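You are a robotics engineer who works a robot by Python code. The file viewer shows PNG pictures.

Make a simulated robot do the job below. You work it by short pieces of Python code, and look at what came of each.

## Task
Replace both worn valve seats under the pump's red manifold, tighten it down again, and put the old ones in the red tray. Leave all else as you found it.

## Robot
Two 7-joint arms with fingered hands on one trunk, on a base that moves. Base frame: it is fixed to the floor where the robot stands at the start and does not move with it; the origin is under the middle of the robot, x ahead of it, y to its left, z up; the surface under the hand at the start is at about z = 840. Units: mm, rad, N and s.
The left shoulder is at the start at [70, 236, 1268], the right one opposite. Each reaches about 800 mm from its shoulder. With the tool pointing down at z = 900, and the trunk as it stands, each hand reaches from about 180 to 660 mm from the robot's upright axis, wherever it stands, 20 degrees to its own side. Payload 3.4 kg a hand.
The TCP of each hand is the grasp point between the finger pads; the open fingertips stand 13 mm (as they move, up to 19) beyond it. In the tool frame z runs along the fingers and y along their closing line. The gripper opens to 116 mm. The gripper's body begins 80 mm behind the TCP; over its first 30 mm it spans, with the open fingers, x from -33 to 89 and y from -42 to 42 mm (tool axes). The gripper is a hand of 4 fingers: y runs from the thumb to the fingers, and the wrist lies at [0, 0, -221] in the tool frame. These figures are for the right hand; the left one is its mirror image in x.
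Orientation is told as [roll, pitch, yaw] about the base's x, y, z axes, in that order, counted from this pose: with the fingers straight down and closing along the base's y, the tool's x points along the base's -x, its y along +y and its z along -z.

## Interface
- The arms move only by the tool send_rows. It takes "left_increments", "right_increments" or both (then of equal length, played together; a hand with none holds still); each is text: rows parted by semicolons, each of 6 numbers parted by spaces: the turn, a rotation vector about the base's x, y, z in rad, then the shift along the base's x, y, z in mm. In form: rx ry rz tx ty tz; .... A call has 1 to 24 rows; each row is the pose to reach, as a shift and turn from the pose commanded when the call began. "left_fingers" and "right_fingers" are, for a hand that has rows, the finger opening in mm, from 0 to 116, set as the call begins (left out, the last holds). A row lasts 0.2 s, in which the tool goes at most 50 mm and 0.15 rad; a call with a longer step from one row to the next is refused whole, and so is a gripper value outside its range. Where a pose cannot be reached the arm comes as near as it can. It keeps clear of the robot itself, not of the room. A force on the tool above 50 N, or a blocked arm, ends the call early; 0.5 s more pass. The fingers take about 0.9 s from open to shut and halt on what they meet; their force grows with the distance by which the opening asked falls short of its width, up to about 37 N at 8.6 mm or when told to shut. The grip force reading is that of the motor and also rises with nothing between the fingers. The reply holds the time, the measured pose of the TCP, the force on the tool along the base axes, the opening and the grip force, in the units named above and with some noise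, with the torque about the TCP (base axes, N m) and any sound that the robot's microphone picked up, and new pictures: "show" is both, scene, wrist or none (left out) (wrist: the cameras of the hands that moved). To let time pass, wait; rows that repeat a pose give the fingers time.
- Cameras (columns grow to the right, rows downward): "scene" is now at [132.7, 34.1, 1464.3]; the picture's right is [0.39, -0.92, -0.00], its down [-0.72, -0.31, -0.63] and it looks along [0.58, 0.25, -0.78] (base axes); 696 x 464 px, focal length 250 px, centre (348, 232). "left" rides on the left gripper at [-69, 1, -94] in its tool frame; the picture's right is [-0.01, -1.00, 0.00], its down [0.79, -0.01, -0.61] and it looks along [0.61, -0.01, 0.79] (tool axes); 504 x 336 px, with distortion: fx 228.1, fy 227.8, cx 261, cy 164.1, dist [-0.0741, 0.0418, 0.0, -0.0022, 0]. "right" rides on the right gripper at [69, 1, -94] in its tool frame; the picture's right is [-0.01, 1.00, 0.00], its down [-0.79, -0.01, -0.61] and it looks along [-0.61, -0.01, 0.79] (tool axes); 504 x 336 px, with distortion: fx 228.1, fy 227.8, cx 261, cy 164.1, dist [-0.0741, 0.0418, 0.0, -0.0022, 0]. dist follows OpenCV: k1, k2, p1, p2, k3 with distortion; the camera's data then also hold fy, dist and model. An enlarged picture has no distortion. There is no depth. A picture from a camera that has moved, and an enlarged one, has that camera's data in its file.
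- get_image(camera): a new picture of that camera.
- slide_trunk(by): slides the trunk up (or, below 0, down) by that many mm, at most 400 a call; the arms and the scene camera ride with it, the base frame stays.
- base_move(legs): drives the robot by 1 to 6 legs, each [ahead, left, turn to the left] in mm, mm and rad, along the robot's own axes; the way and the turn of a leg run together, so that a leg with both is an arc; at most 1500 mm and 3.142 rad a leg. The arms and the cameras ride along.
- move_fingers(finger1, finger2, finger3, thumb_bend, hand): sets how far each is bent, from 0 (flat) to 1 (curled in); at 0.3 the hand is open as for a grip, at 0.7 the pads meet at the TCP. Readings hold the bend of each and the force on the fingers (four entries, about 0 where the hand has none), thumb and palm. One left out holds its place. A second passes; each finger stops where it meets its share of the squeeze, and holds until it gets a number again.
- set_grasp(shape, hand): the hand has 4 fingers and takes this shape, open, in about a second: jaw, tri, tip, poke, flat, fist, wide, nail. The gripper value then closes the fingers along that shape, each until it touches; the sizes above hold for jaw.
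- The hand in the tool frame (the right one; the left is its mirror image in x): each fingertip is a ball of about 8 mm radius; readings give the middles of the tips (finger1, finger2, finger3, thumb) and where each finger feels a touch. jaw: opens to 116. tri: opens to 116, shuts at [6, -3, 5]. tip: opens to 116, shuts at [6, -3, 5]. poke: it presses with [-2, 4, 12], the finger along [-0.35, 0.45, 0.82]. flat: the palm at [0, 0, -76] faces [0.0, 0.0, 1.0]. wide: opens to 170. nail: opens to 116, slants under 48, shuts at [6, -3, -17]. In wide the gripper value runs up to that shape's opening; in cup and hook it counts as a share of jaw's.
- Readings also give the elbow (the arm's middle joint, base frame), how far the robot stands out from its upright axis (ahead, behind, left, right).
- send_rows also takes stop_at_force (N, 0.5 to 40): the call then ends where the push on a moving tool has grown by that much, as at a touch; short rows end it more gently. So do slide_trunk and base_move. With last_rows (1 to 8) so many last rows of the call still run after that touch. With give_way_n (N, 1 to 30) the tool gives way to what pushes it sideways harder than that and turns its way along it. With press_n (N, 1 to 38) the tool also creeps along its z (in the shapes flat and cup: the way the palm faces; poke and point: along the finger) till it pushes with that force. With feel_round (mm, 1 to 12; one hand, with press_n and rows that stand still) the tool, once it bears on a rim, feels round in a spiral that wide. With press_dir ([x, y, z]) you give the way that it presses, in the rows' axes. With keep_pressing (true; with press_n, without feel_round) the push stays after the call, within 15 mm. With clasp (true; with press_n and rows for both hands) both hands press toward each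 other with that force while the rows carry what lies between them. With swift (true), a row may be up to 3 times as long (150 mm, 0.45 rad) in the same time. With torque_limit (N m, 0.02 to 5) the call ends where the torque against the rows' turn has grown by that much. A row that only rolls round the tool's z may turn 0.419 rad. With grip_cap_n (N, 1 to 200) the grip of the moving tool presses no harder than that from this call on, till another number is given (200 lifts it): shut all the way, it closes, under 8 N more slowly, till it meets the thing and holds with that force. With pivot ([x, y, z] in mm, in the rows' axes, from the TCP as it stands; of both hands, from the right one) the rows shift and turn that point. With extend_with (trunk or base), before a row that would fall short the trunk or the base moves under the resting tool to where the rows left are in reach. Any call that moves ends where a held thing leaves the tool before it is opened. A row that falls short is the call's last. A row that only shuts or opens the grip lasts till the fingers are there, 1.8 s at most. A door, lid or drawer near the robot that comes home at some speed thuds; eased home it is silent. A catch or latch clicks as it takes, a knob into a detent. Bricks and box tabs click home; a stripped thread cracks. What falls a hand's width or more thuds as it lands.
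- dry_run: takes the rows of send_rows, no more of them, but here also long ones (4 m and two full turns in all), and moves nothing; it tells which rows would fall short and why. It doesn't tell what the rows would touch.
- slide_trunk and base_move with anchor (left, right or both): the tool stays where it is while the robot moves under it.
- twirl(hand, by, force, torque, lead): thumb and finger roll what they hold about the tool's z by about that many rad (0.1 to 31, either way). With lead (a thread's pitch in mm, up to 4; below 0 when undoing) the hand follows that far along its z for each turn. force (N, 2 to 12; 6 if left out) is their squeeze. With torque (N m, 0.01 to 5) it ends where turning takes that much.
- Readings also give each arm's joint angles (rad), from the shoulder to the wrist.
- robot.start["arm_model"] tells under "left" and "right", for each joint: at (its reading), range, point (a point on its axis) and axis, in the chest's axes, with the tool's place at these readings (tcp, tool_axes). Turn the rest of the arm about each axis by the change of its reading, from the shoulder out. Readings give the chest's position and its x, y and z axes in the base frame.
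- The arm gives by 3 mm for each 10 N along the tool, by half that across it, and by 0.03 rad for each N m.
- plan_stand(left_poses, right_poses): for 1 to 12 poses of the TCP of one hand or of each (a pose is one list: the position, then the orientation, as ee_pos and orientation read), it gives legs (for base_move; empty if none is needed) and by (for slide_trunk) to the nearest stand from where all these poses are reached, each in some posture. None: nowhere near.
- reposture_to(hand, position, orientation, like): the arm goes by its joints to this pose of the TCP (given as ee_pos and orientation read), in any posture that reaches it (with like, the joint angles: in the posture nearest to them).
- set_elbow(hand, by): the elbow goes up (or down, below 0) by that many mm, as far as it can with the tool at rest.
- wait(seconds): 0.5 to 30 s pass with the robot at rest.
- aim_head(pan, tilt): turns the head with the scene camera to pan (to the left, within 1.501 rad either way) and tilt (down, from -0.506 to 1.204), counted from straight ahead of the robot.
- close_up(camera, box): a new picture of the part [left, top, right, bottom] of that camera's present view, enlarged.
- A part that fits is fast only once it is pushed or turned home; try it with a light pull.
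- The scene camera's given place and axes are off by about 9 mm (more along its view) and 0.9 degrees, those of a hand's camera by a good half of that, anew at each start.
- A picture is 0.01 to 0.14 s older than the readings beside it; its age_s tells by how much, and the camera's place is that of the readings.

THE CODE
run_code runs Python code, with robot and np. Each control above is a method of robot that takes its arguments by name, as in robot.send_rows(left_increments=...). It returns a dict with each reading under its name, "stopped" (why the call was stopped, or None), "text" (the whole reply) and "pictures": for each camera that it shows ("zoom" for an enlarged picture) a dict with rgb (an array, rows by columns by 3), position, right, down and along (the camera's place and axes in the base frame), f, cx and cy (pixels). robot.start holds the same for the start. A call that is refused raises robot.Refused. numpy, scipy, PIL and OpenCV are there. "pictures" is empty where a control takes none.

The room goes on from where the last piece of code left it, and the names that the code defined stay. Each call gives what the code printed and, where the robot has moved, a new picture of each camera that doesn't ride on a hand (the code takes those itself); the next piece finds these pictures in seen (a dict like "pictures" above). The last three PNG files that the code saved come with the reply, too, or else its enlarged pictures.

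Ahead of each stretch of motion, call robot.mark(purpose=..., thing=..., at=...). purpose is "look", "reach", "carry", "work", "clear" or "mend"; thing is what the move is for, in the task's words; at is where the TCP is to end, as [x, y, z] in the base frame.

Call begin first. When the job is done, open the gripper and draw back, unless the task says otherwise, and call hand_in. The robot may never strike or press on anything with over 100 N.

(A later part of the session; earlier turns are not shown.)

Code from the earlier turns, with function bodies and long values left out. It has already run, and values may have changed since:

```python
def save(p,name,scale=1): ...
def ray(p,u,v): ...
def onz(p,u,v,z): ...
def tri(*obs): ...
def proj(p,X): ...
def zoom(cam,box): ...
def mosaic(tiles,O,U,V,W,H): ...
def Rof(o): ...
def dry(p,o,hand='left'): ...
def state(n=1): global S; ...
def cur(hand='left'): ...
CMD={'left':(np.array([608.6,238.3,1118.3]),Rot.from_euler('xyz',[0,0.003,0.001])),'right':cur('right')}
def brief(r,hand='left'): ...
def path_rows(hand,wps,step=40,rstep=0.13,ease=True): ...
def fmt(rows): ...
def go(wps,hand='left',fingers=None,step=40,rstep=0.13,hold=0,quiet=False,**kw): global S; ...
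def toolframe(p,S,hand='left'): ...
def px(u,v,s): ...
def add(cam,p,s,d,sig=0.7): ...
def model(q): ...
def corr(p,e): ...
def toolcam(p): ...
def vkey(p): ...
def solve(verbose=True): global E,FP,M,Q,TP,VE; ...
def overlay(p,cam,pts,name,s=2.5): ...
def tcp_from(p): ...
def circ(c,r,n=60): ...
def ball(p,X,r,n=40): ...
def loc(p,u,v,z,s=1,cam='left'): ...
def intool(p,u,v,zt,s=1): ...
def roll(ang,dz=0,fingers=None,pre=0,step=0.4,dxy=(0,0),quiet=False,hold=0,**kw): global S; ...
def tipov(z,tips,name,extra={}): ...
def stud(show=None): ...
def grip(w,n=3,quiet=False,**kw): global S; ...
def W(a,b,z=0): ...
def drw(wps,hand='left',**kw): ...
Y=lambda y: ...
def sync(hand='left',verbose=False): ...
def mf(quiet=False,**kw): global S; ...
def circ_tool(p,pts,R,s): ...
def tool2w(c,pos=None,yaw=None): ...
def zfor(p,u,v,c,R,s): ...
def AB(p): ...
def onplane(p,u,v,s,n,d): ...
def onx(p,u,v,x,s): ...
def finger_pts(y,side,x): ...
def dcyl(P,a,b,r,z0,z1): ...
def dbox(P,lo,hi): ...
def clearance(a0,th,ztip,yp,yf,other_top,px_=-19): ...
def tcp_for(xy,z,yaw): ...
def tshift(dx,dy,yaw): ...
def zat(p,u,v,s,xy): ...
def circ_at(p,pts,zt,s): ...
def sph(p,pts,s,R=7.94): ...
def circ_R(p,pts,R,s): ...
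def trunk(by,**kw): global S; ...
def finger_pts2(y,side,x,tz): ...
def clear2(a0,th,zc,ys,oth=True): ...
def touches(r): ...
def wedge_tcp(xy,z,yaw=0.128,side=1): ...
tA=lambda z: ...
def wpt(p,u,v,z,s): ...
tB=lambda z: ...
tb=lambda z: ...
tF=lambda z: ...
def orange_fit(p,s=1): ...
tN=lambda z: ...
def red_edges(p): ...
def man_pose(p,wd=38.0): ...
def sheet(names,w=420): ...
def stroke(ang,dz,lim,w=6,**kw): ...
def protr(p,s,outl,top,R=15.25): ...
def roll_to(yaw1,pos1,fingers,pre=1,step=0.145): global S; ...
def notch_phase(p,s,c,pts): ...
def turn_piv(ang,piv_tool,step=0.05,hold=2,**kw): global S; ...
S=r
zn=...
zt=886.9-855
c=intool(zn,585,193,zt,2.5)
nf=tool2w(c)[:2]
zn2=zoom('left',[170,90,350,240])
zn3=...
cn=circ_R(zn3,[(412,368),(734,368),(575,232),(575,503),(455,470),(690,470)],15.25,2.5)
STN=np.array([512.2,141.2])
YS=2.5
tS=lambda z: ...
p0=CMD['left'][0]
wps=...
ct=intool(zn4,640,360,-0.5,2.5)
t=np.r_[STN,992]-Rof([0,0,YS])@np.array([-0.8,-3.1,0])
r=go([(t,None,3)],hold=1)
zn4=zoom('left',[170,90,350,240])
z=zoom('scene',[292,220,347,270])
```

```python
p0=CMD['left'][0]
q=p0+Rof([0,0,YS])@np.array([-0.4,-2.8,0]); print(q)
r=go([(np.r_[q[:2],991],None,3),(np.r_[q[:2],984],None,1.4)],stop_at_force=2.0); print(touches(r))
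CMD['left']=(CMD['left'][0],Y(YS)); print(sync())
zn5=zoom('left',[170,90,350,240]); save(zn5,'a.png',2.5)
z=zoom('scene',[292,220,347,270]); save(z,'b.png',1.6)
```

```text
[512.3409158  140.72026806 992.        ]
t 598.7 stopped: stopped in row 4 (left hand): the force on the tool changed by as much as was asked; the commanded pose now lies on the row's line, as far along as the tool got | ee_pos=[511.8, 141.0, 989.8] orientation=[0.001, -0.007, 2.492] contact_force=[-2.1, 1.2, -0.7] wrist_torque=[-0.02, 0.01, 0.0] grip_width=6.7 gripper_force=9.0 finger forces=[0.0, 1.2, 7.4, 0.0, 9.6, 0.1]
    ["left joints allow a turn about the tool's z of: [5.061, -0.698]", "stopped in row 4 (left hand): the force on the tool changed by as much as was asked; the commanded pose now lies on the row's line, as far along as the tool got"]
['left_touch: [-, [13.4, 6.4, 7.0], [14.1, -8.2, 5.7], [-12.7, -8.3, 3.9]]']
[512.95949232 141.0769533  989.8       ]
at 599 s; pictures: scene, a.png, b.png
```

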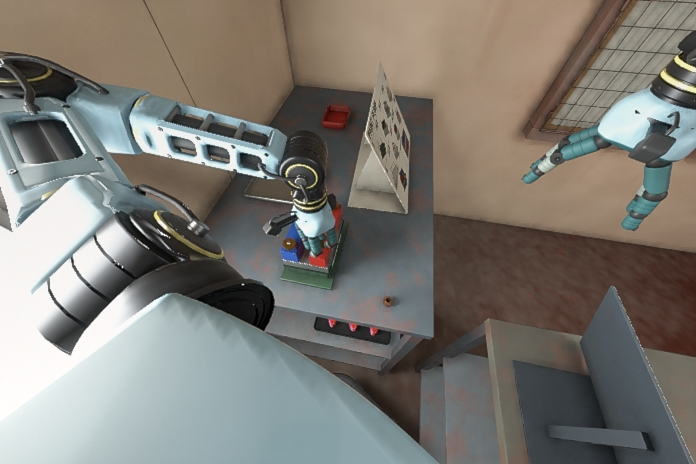

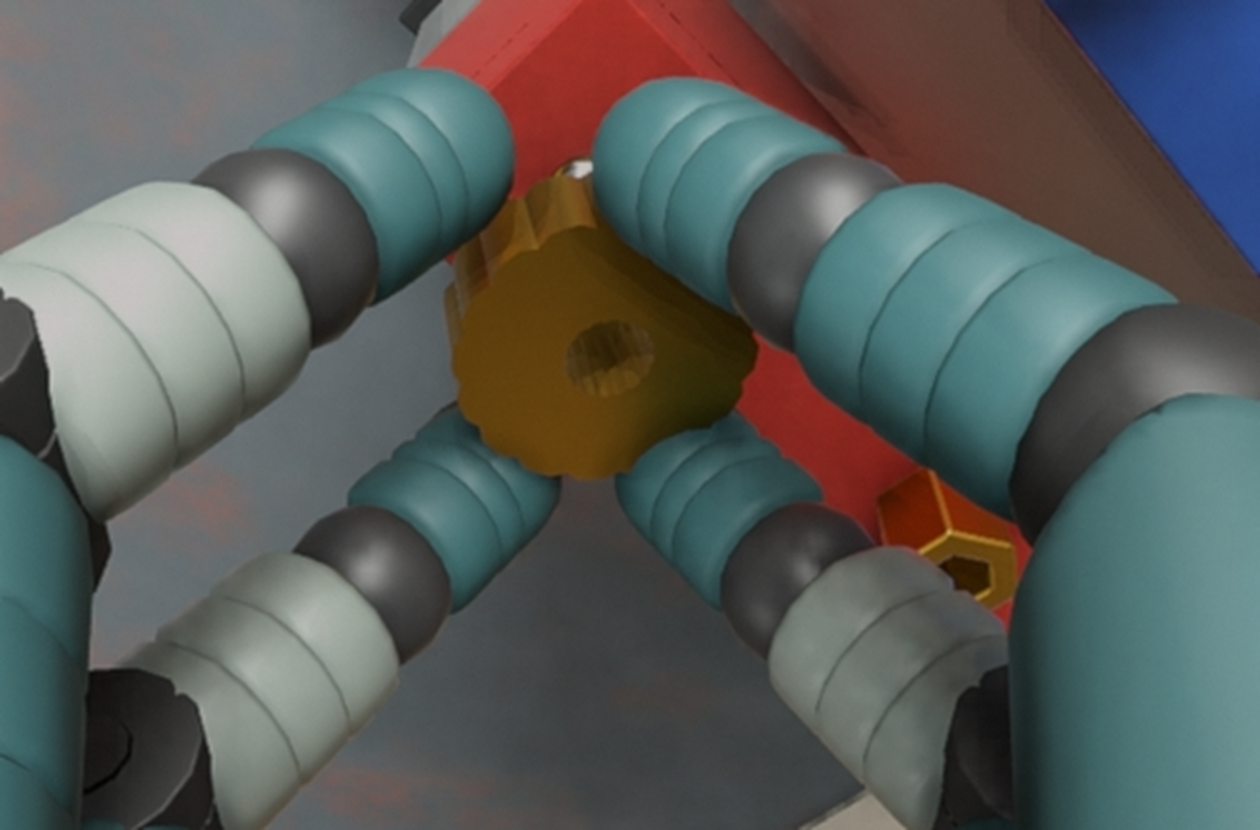

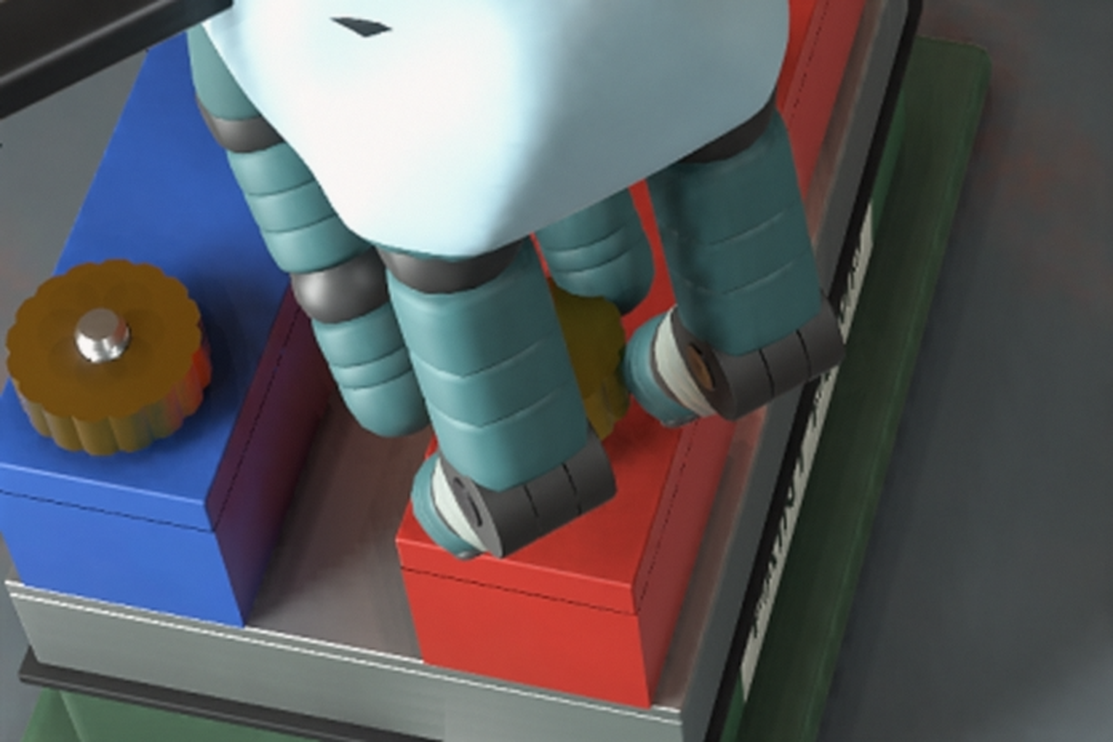

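```python
q=np.array([512.3,141.4])
r=go([(np.r_[q,984],None,1.0)],stop_at_force=4.0); print(touches(r))
if r['stopped']: CMD['left']=(CMD['left'][0],Y(YS)); print(sync())
zn5=zoom('left',[170,90,350,240]); save(zn5,'a.png',2.5)
z=zoom('scene',[292,220,347,270]); save(z,'b.png',1.6)
```

```text
t 600.7 stopped: stopped in row 6 (left hand): the force on the tool changed by as much as was asked; the commanded pose now lies on the row's line, as far along as the tool got | ee_pos=[511.3, 141.8, 986.3] orientation=[0.003, -0.007, 2.492] contact_force=[-1.8, -1.1, -1.3] wrist_torque=[-0.01, 0.03, -0.02] grip_width=2.2 gripper_force=6.2 finger forces=[0.9, 2.2, 3.9, 0.0, 5.2, 0.1]
    ["left joints allow a turn about the tool's z of: [5.061, -0.698]", "stopped in row 6 (left hand): the force on the tool changed by as much as was asked; the commanded pose now lies on the row's line, as far along as the tool got"]
['left_touch: [[-11.9, 6.4, 6.5], [14.6, 5.9, 8.5], [12.2, -8.3, 5.9], [-12.8, -8.3, 4.4]]']
[512.19620201 141.6177564  985.1375    ]
at 601 s; pictures: scene, a.png, b.png
```

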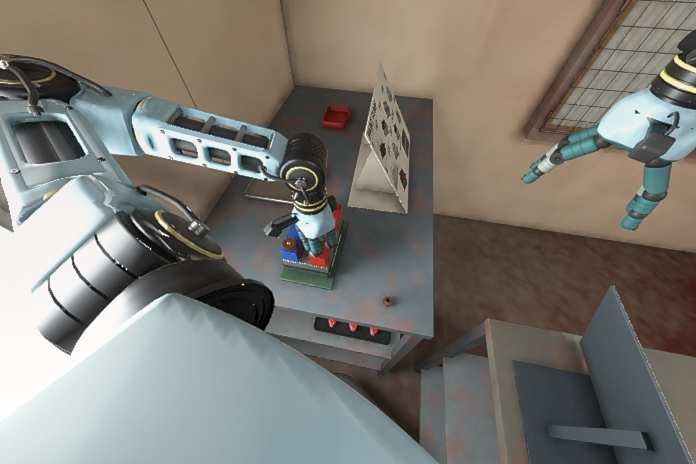

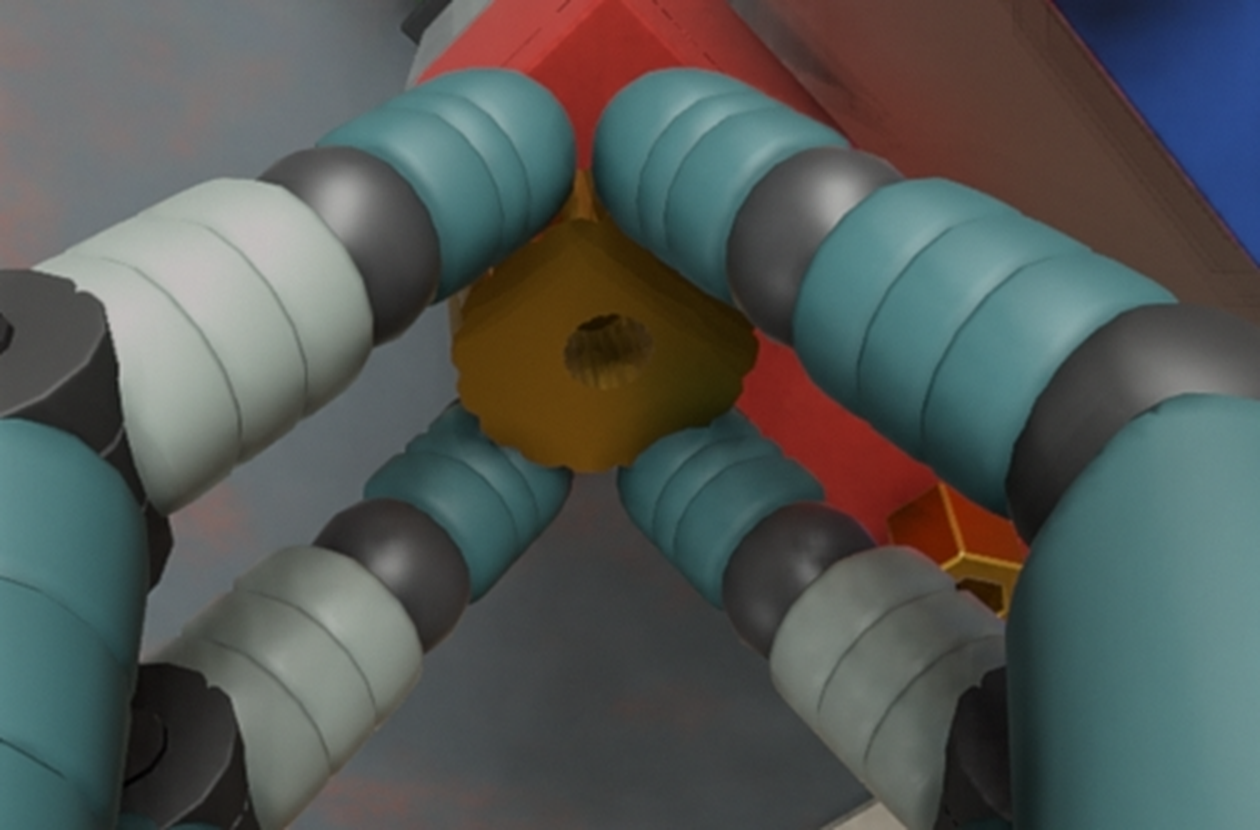

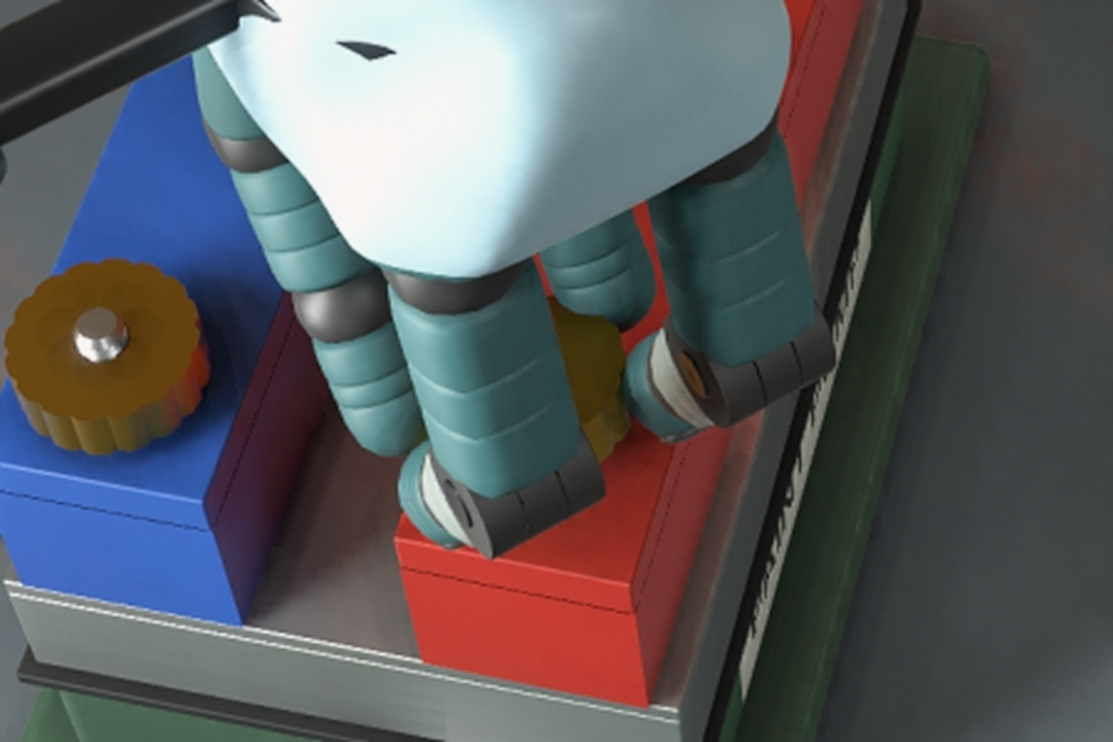

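```python
q=np.array([512.2,141.4])
r=go([(np.r_[q,976.3],None,1.3)],stop_at_force=6.0,hold=1); print(touches(r))
if r['stopped']: CMD['left']=(CMD['left'][0],Y(YS)); print(sync())
zn5=zoom('left',[170,90,350,240]); save(zn5,'a.png',2.5)
```

```text
t 602.5 stopped: None | ee_pos=[509.4, 141.0, 977.9] orientation=[0.001, -0.005, 2.492] contact_force=[-2.1, -0.2, 3.3] wrist_torque=[0.03, -0.01, 0.0] grip_width=2.0 gripper_force=6.1 finger forces=[1.4, 2.5, 3.2, 0.1, 5.9, 0.0]
    ["left joints allow a turn about the tool's z of: [5.061, -0.698]"]
['left_touch: [[-11.1, 6.2, 5.5], [12.0, 7.3, 6.9], [13.1, -6.9, 6.1], [-13.7, -7.2, 5.5]]']
at 603 s; pictures: scene, a.png
```

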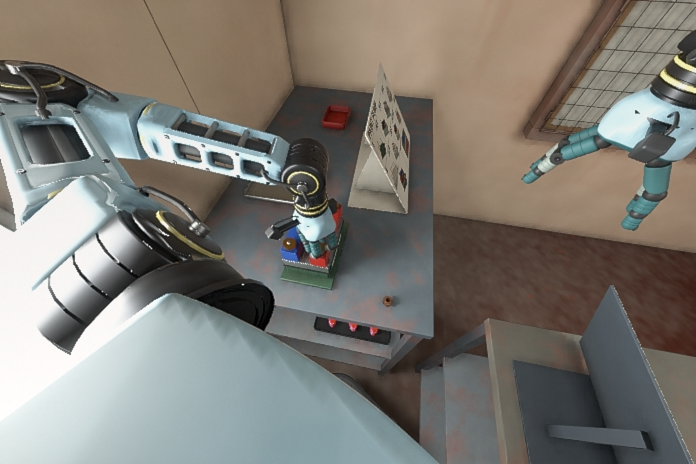

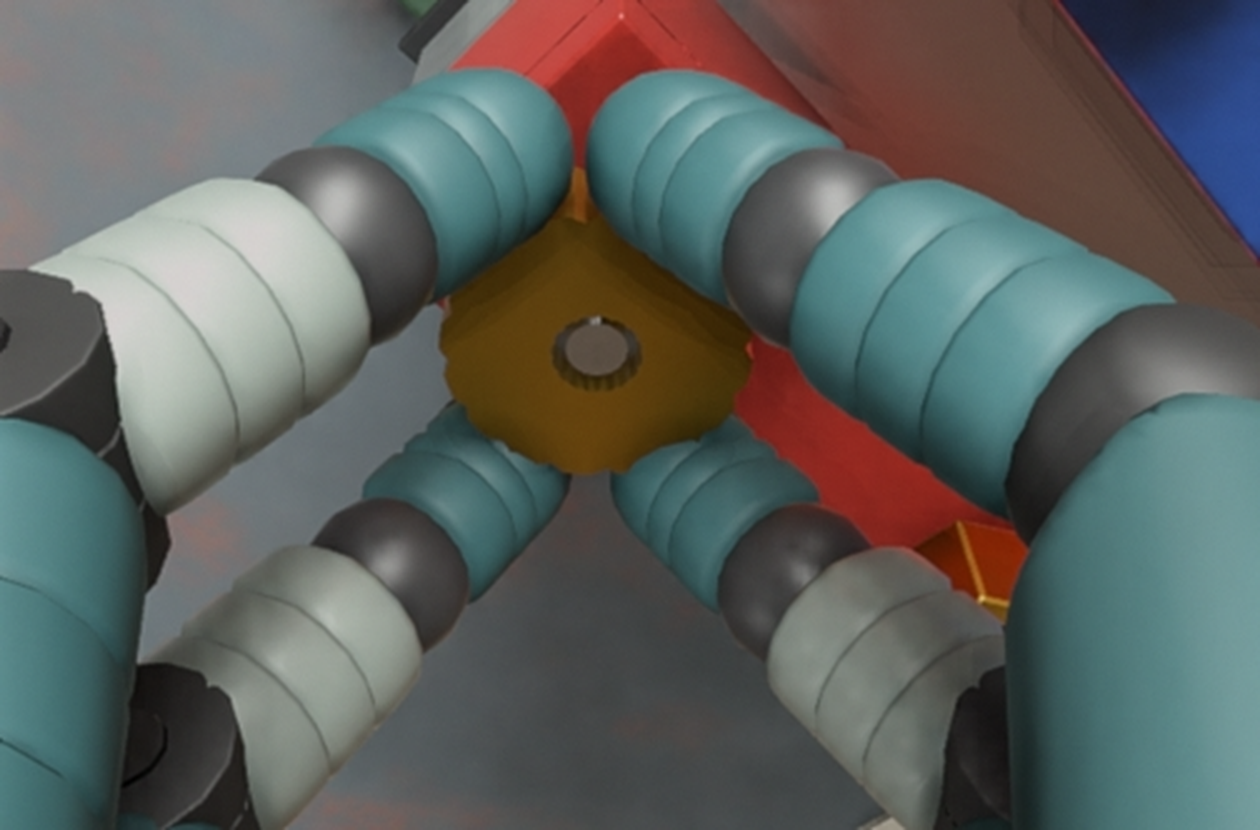

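```python
z=zoom('scene',[290,190,370,280]); save(z,'a.png',2)
print(z['position'], S['chest position'], S['left_joint angles'])
print(tool2w(intool(zn5,597,348,1.5,2.5)), tool2w(intool(zn5,620,14,20,2.5)))
```

```text
[ 243.   -24.9 1458.1] [121.3, -32.2, 1267.1] [0.316, 1.707, -0.632, 2.47, -1.735, 1.279, 2.178]
[508.46013706 142.1425092  976.40683674] [489.20546578 159.53639065 958.03366231]
at 603 s; pictures: a.png
```

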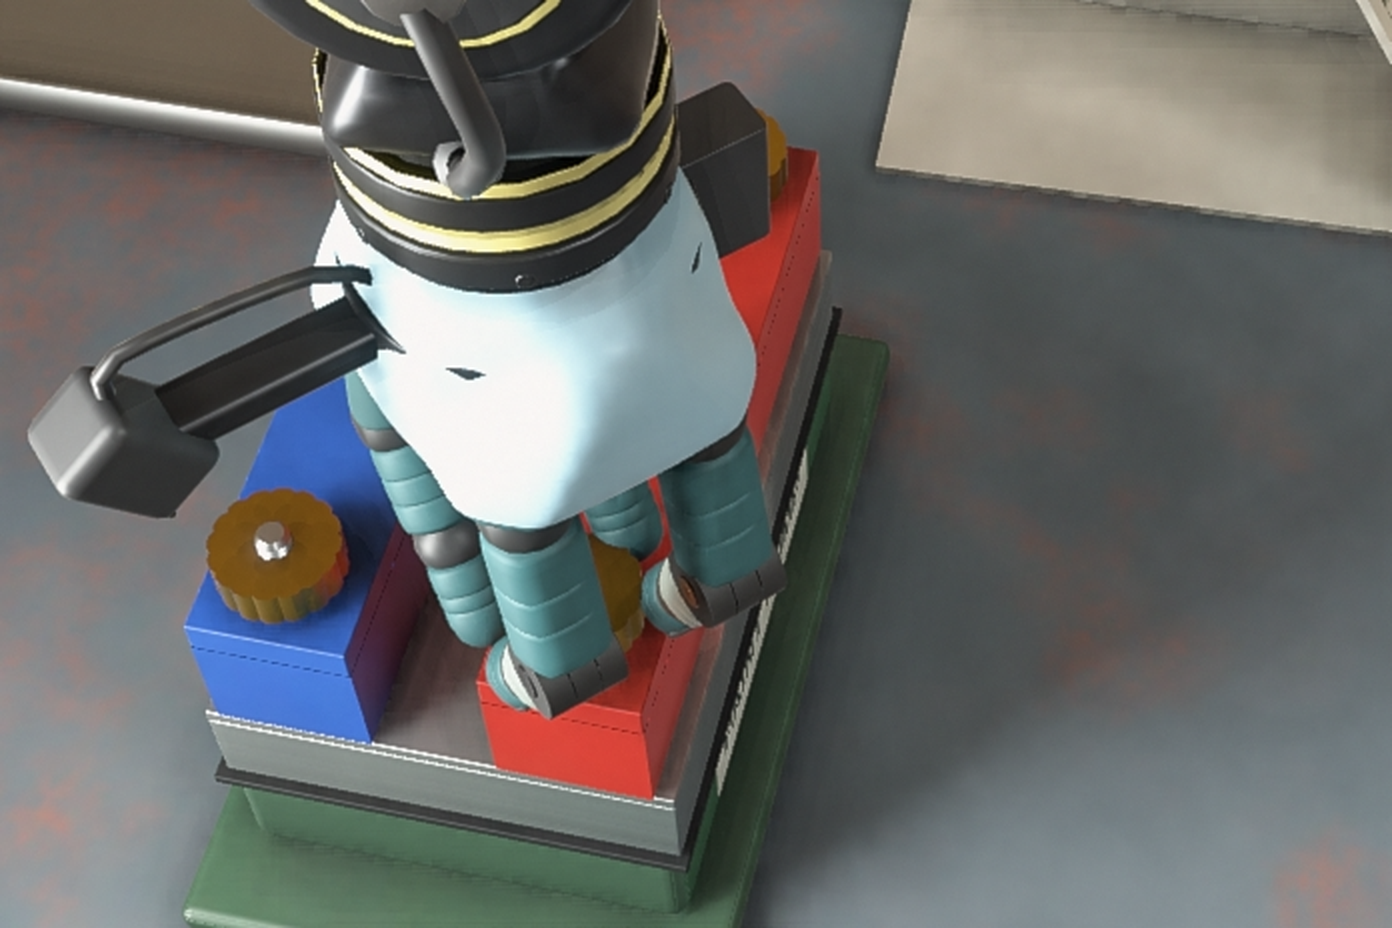

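```python
robot.mark(purpose='work',thing='near thumb nut',at=[512.3,141.6,972])
r=roll(-4.95,dz=-1.3,dxy=(0.0,0.2),torque_limit=0.2); print(touches(r))
zn6=zoom('left',[170,90,350,240]); save(zn6,'a.png',2.5)
if not r['stopped']:
    r=stroke(5.5,-1.0,0.2)
    zn7=zoom('left',[170,90,350,240]); save(zn7,'b.png',2.5)
print(CMD['left'][0])
```

```text
t 605.8 stopped: None | ee_pos=[510.9, 139.2, 976.7] orientation=[-0.006, -0.002, -2.463] contact_force=[-0.2, -2.7, 2.2] wrist_torque=[-0.01, 0.0, 0.02] grip_width=2.1 gripper_force=6.4 finger forces=[1.3, 2.8, 2.5, 0.0, 5.8, 0.1]
    ["left joints allow a turn about the tool's z of: [0.175, -5.76]"]
   j7 [0.185, 1.74, -0.517, 2.47, -1.726, 1.239, -2.773]
['left_touch: [[-11.5, 5.3, 6.0], [14.2, 5.4, 6.9], [13.1, -6.9, 5.7], [-12.9, -7.5, 4.9]]']
t 614.7 stopped: None | ee_pos=[513.2, 140.8, 976.0] orientation=[-0.003, -0.003, -2.46] contact_force=[-0.5, 0.2, 1.5] wrist_torque=[0.01, -0.02, 0.0] grip_width=6.3 gripper_force=0.7 finger forces=[0.9, 1.1, 3.0, 0.0, 4.0, 0.0]
    ["left joints allow a turn about the tool's z of: [0.175, -5.76]"]
   j7 [0.152, 1.74, -0.492, 2.464, -1.73, 1.232, -2.768]
    ['left_touch: [[-14.1, 7.0, 4.8], [11.6, 5.0, 3.7], [12.4, -7.5, 4.3], [-14.1, -7.1, 4.6]]']
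[512.2 141.6 974. ]
at 615 s; pictures: scene, a.png, b.png
```

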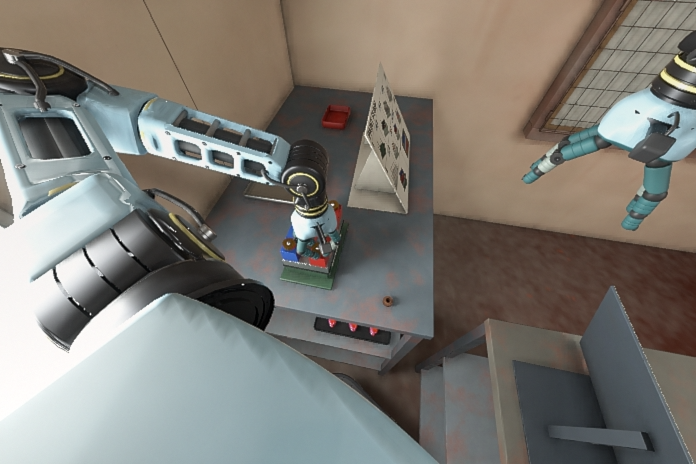

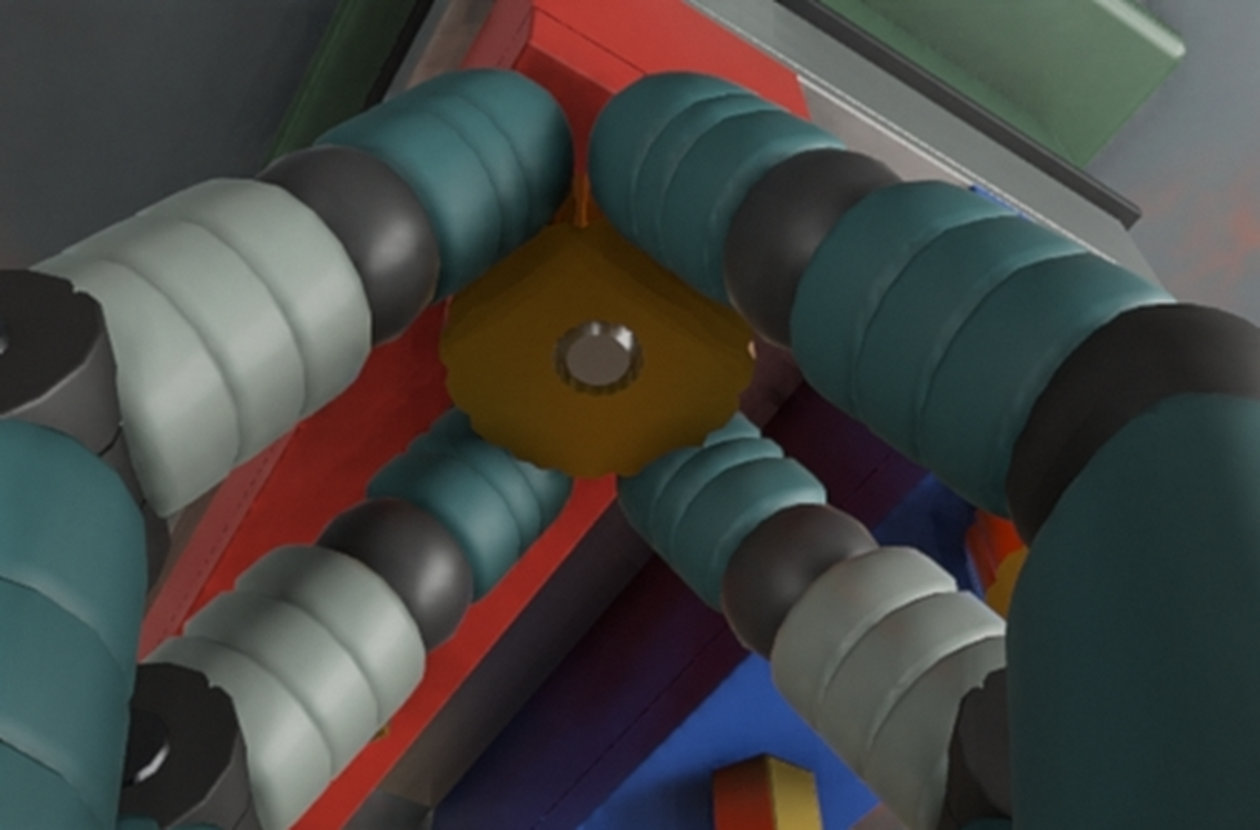

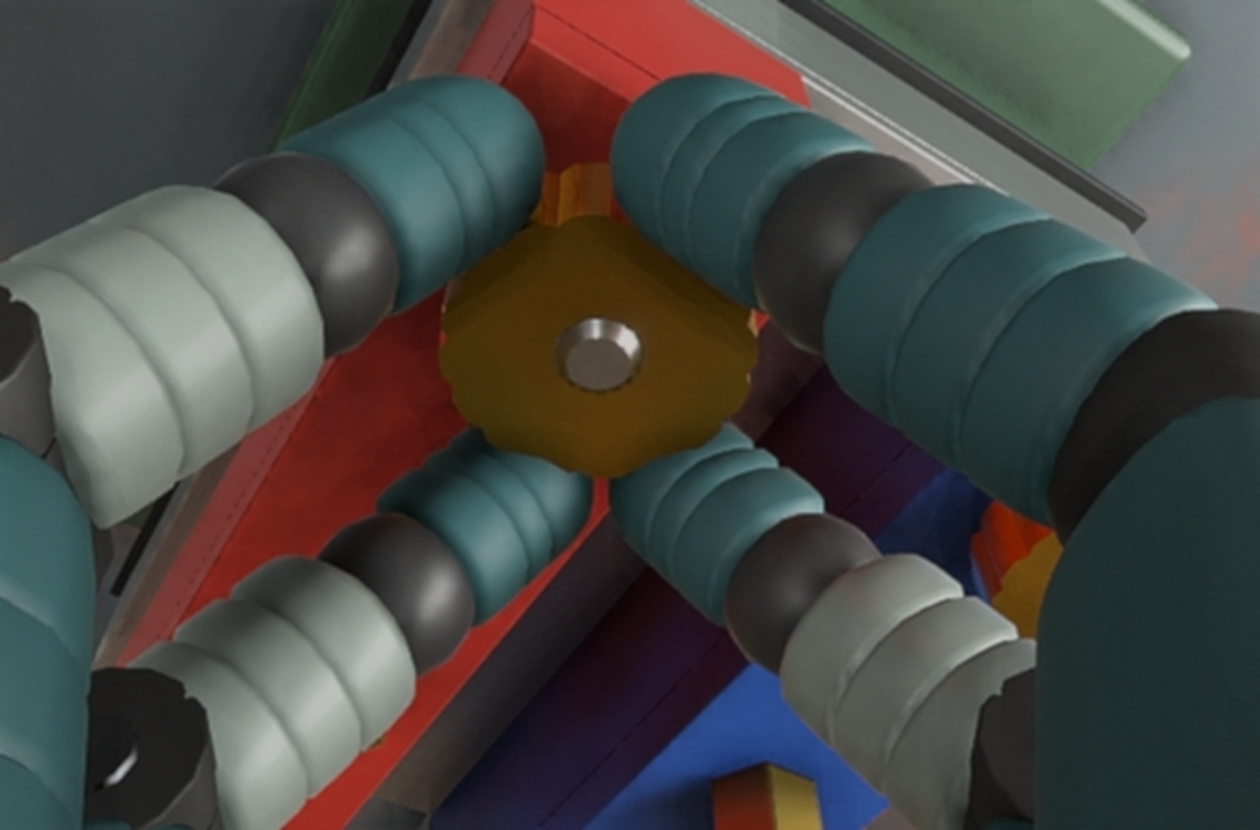

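```python
for dz in (-1.0,-0.8,-0.3):
    r=stroke(5.5,dz,0.2)
    if r['stopped']: break
zn7=zoom('left',[215,120,305,185]); save(zn7,'b.png',2)
print(CMD['left'][0], CMD['left'][1].as_euler('xyz'))
for y1 in (-0.6,-0.2):
  for y2 in (y1,y1-1.0,-2.45):
    t=np.array([512.2,141.6,972.3])-Rof([0,0,y2])@np.array([19,0,0])
    print(y2,drw([(t,Y(y2),30)])[:200].split('\n')[0])
```

```text
t 623.1 stopped: None | ee_pos=[512.1, 141.2, 974.4] orientation=[-0.001, -0.003, -2.458] contact_force=[-0.4, -2.1, 3.0] wrist_torque=[0.02, 0.01, 0.01] grip_width=5.2 gripper_force=0.2 finger forces=[3.4, 3.7, 3.4, 0.1, 4.5, 0.0]
    ["left joints allow a turn about the tool's z of: [0.175, -5.76]"]
   j7 [0.187, 1.752, -0.524, 2.47, -1.719, 1.223, -2.775]
    ['left_touch: [[-12.7, 7.3, 4.6], [13.2, 6.2, 3.7], [12.8, -6.1, 3.0], [-12.8, -7.2, 3.8]]']
t 631.4 stopped: None | ee_pos=[512.7, 140.7, 973.0] orientation=[0.003, -0.003, -2.462] contact_force=[-1.6, -3.9, 2.3] wrist_torque=[0.0, 0.04, 0.03] grip_width=6.0 gripper_force=0.0 finger forces=[3.5, 3.2, 2.5, 0.1, 5.1, 0.0]
    ["left joints allow a turn about the tool's z of: [0.175, -5.76]"]
   j7 [0.155, 1.761, -0.501, 2.468, -1.721, 1.208, -2.773]
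    ['left_touch: [[-13.2, 7.3, 4.6], [14.2, 7.6, 3.7], [12.6, -5.4, 3.4], [-14.3, -7.8, 3.4]]']
t 639.8 stopped: None | ee_pos=[511.6, 141.6, 972.9] orientation=[-0.006, -0.009, -2.462] contact_force=[-1.3, -1.2, 1.3] wrist_torque=[-0.01, 0.03, 0.09] grip_width=5.5 gripper_force=1.0 finger forces=[1.7, 1.6, 1.3, 0.1, 3.6, 0.0]
    ["left joints allow a turn about the tool's z of: [0.175, -5.76]"]
   j7 [0.178, 1.731, -0.522, 2.459, -1.73, 1.236, -2.777]
    ['left_touch: [[-13.3, 5.9, 4.1], [13.1, 7.1, 4.4], [13.3, -7.1, 5.2], [-14.3, -5.1, 3.3]]']
[512.2 141.6 971.9] [ 0.    0.   -2.45]
-0.6 every row is in reach
-1.6 every row is in reach
-2.45 every row is in reach
-0.2 every row is in reach
-1.2 every row is in reach
-2.45 every row is in reach
at 640 s; pictures: scene, b.png
```

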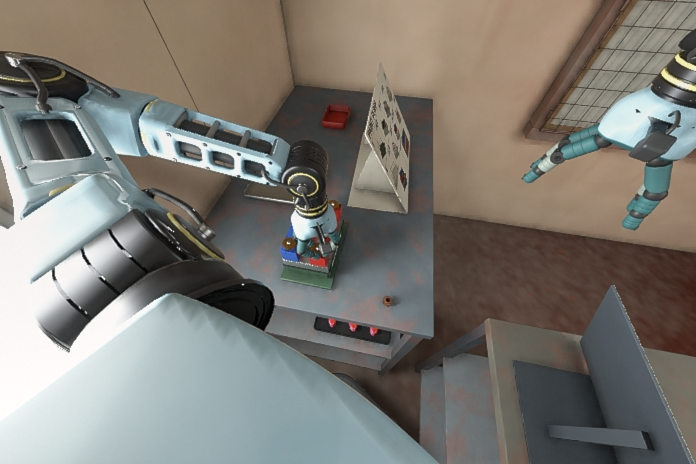

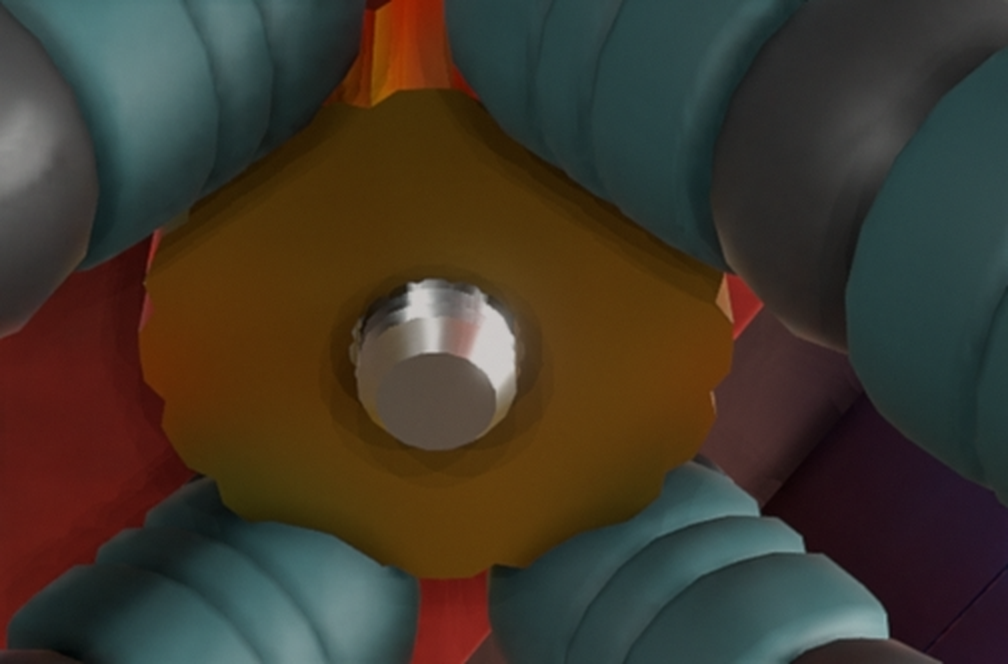

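```python
r=roll(2.5,dz=0.4,fingers=36,pre=1,quiet=True)
YAW=CMD['left'][1].as_euler('xyz')[2]; y1=0.6
NNs=np.array([512.0,141.2])
t=np.r_[NNs,972.3]-Rof([0,0,y1])@np.array([19,0,0])
r=go([(t,Y(y1),5)],rstep=0.145,hold=1)
zt2=zoom('left',[205,130,325,220]); save(zt2,'a.png',2)
```

```text
t 644.1 stopped: None | ee_pos=[528.5, 151.3, 972.8] orientation=[-0.004, 0.002, 0.59] contact_force=[0.7, -0.6, -0.1] wrist_torque=[-0.03, -0.02, 0.01] grip_width=35.5 gripper_force=0.1 finger forces=[0.0, 0.1, 0.0, 0.1, 0.1, 0.1]
    ["left joints allow a turn about the tool's z of: [3.142, -2.793]"]
at 644 s; pictures: scene, a.png
```

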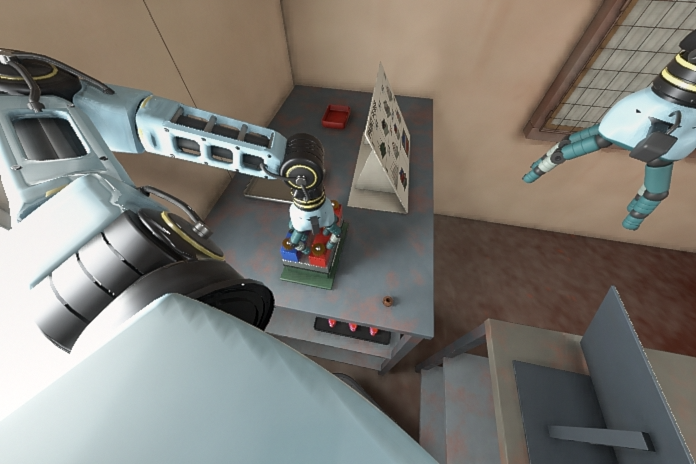

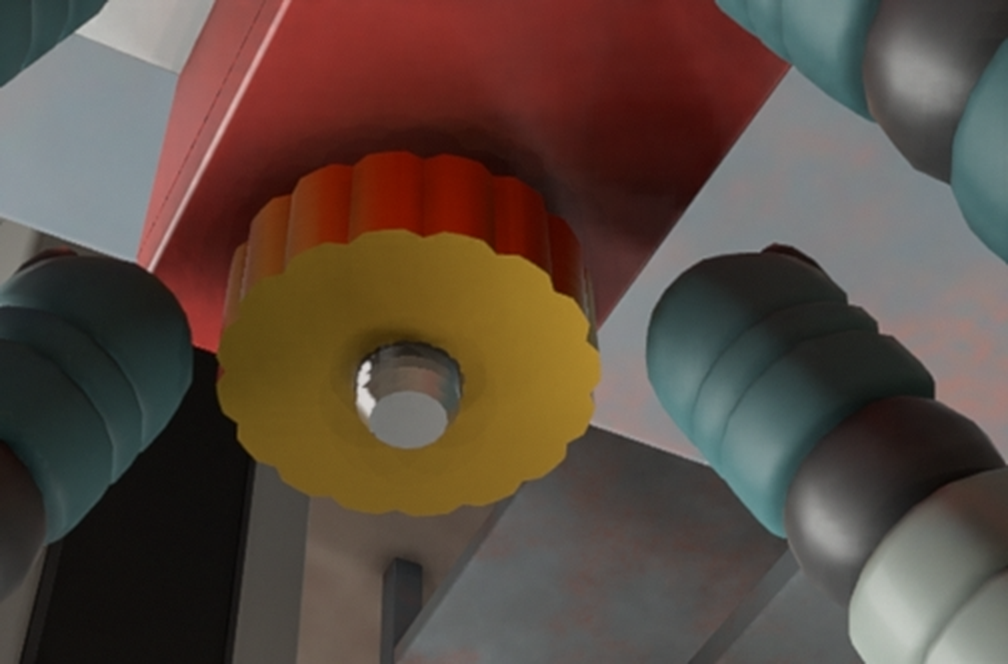

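```python
pr=protr(zt2,2,[(216,372),(601,370),(390,229),(455,233),(420,516),(360,512),(320,243),(520,256)],(409,420)); print(pr)
cN=pr[1]
r=grip(13,n=2)
r=turn_piv(-2.3,(cN[0],cN[1]),step=0.1,hold=0,torque_limit=0.35)
zt3=zoom('left',[205,130,325,220]); save(zt3,'a.png',2)
```

```text
(np.float64(4.2), array([18.9,  1. ,  1. ]))
t 649.4 stopped: None | ee_pos=[528.4, 151.4, 972.4] orientation=[-0.004, 0.0, 0.588] contact_force=[-0.1, 0.0, -0.8] wrist_torque=[0.0, -0.03, -0.07] grip_width=18.2 gripper_force=23.1 finger forces=[0.0, 21.3, 21.3, 0.0, 0.1, 0.0]
    ["left joints allow a turn about the tool's z of: [3.142, -2.793]"]
    [[-18.9, 2.3, -1.8], [18.6, 20.1, 3.6], [18.9, -18.8, 4.3], [-18.6, -8.0, 0.1]] ['left_touch: [-, [18.9, 14.3, 4.8], [18.1, -13.9, 3.2], -]']
t 652.8 stopped: stopped in row 9 (left hand): the torque grew by the amount asked; the commanded pose is now the measured one | ee_pos=[529.6, 137.6, 972.1] orientation=[-0.003, -0.001, -0.116] contact_force=[0.3, -0.2, -1.2] wrist_torque=[-0.03, -0.02, 0.07] grip_width=18.3 gripper_force=23.1 finger forces=[0.1, 21.6, 21.4, 0.0, 0.0, 0.0]
    ["left joints allow a turn about the tool's z of: [2.443, -3.491]", 'stopped in row 9 (left hand): the torque grew by the amount asked; the commanded pose is now the measured one']
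   turned -0.704 torque about nut 0.067 ['left_touch: [-, [16.7, 15.4, 3.9], [18.8, -13.7, 3.1], -]']
at 653 s; pictures: scene, a.png
```

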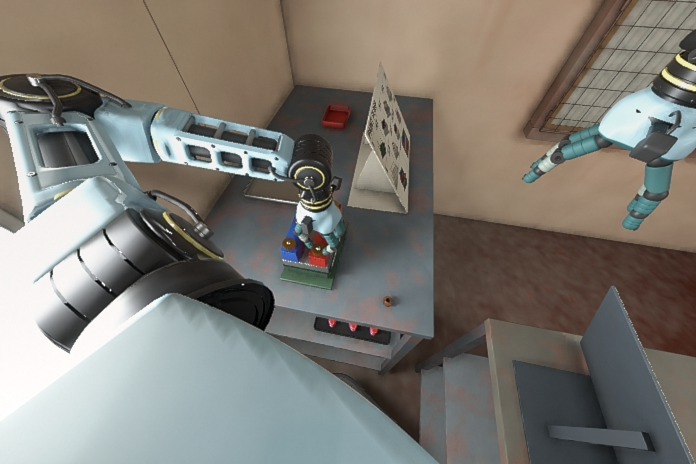

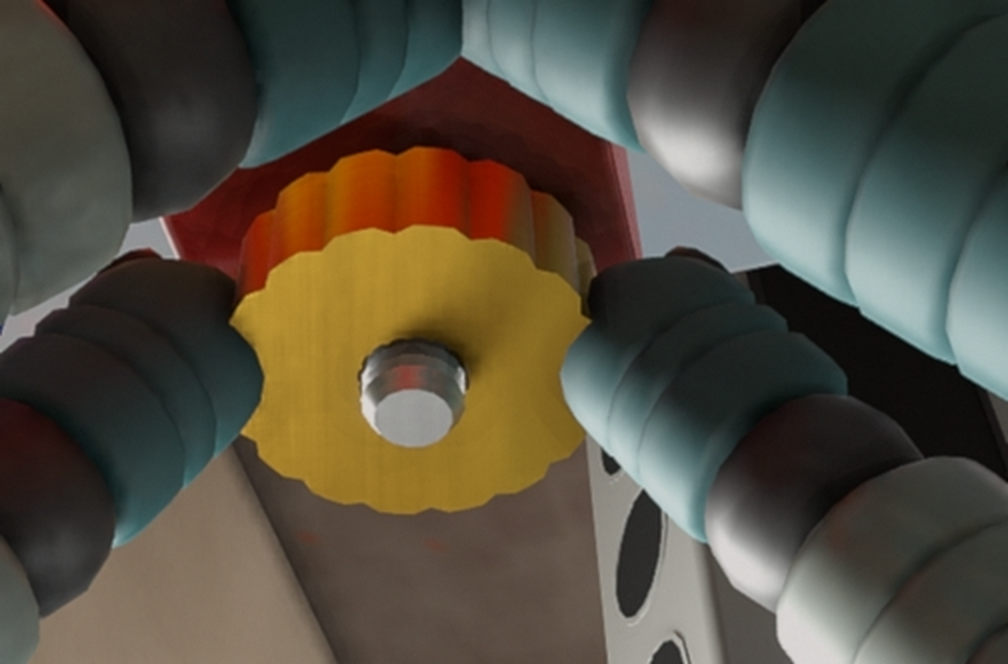

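```python
r=turn_piv(-0.4,(18.5,0.7),step=0.04,hold=0,torque_limit=0.33)
zt4=zoom('left',[205,130,325,220]); save(zt4,'a.png',2)
```

```text
t 654.3 stopped: stopped in row 4 (left hand): the torque grew by the amount asked; the commanded pose is now the measured one | ee_pos=[530.3, 136.0, 973.1] orientation=[-0.002, -0.002, -0.225] contact_force=[-1.0, 0.9, -0.9] wrist_torque=[0.02, 0.0, 0.33] grip_width=18.3 gripper_force=22.9 finger forces=[0.0, 24.2, 23.1, 0.0, 0.0, 0.0]
    ["left joints allow a turn about the tool's z of: [2.443, -3.491]", 'stopped in row 4 (left hand): the torque grew by the amount asked; the commanded pose is now the measured one']
   turned -0.109 torque about nut 0.342 ['left_touch: [-, [18.1, 15.1, 4.1], [18.9, -14.3, 3.9], -]']
at 654 s; pictures: scene, a.png
```

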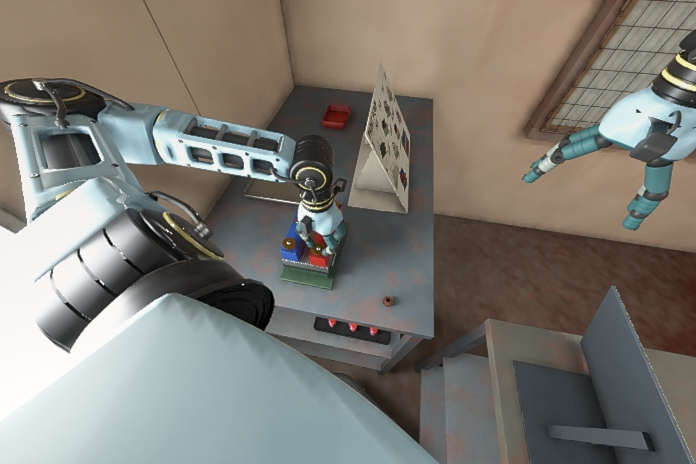

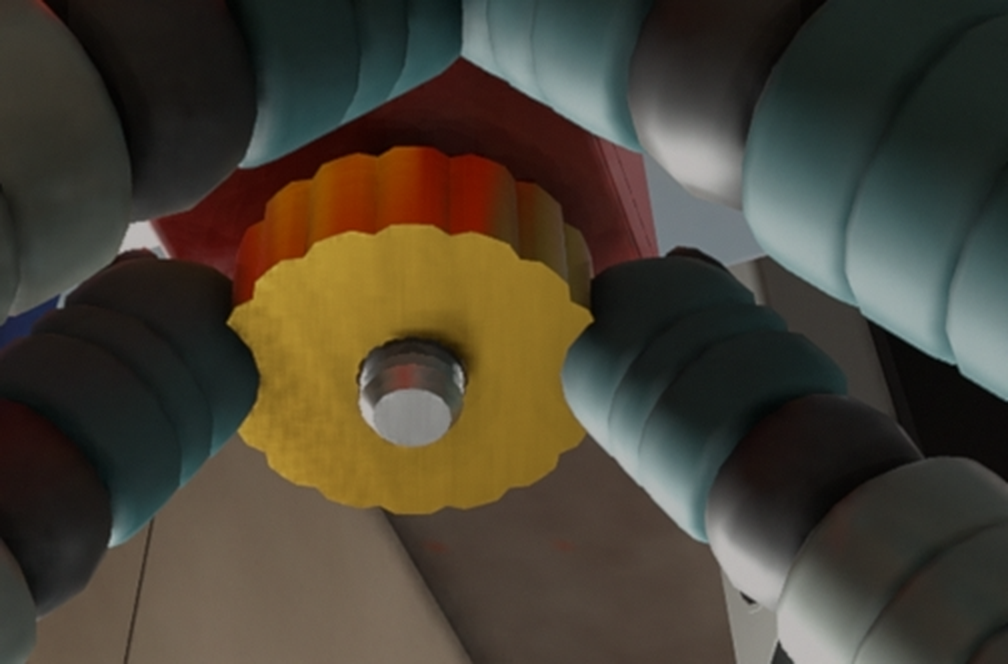

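```python
robot.mark(purpose='clear',thing='near thumb nut',at=(CMD['left'][0]+[0,0,60]).tolist())
CMD['left']=(np.array(S['left_ee_pos']),Y(-0.225)); sync()
p0=CMD['left'][0]
r=go([(p0,None,5),(p0+[0,0,0.5],None,0.25),(p0+[0,0,12],None,6),(p0+[0,0,60],None,18)],fingers=36)
p=robot.get_image(camera='left')['pictures']['left']; save(p,'a.png',2)
sheet(['s1','s2','s3','ps','sc','pr0'],w=600).save('b.png')
for n in ('s1','s2','s3','ps','sc','pr0'): print(n,np.round(globals()[n]['position']),np.round(globals()[n]['along'],2))
z=zoom('scene',[270,180,380,300]); save(z,'c.png',1.6)
```

```text
t 657.3 stopped: None | ee_pos=[531.0, 136.4, 1035.6] orientation=[-0.001, -0.005, -0.235] contact_force=[-0.4, -0.1, -0.7] wrist_torque=[-0.03, 0.0, -0.01] grip_width=35.9 gripper_force=0.1 finger forces=[0.0, 0.0, 0.1, 0.0, 0.0, 0.1]
    ["left joints allow a turn about the tool's z of: [2.269, -3.665]"]
s1 [  85.  -89. 1482.] [ 0.24 -0.73 -0.64]
s2 [ 161. -144. 1482.] [-0.06 -0.76 -0.64]
s3 [ 245.  -24. 1459.] [ 0.55  0.19 -0.82]
ps [ 251.  -19. 1456.] [ 0.55  0.19 -0.81]
sc [ 133.   34. 1464.] [ 0.58  0.25 -0.78]
pr0 [ 470.  -15. 1287.] [ 0.61 -0.01 -0.8 ]
at 657 s; pictures: scene, a.png, b.png, c.png
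```

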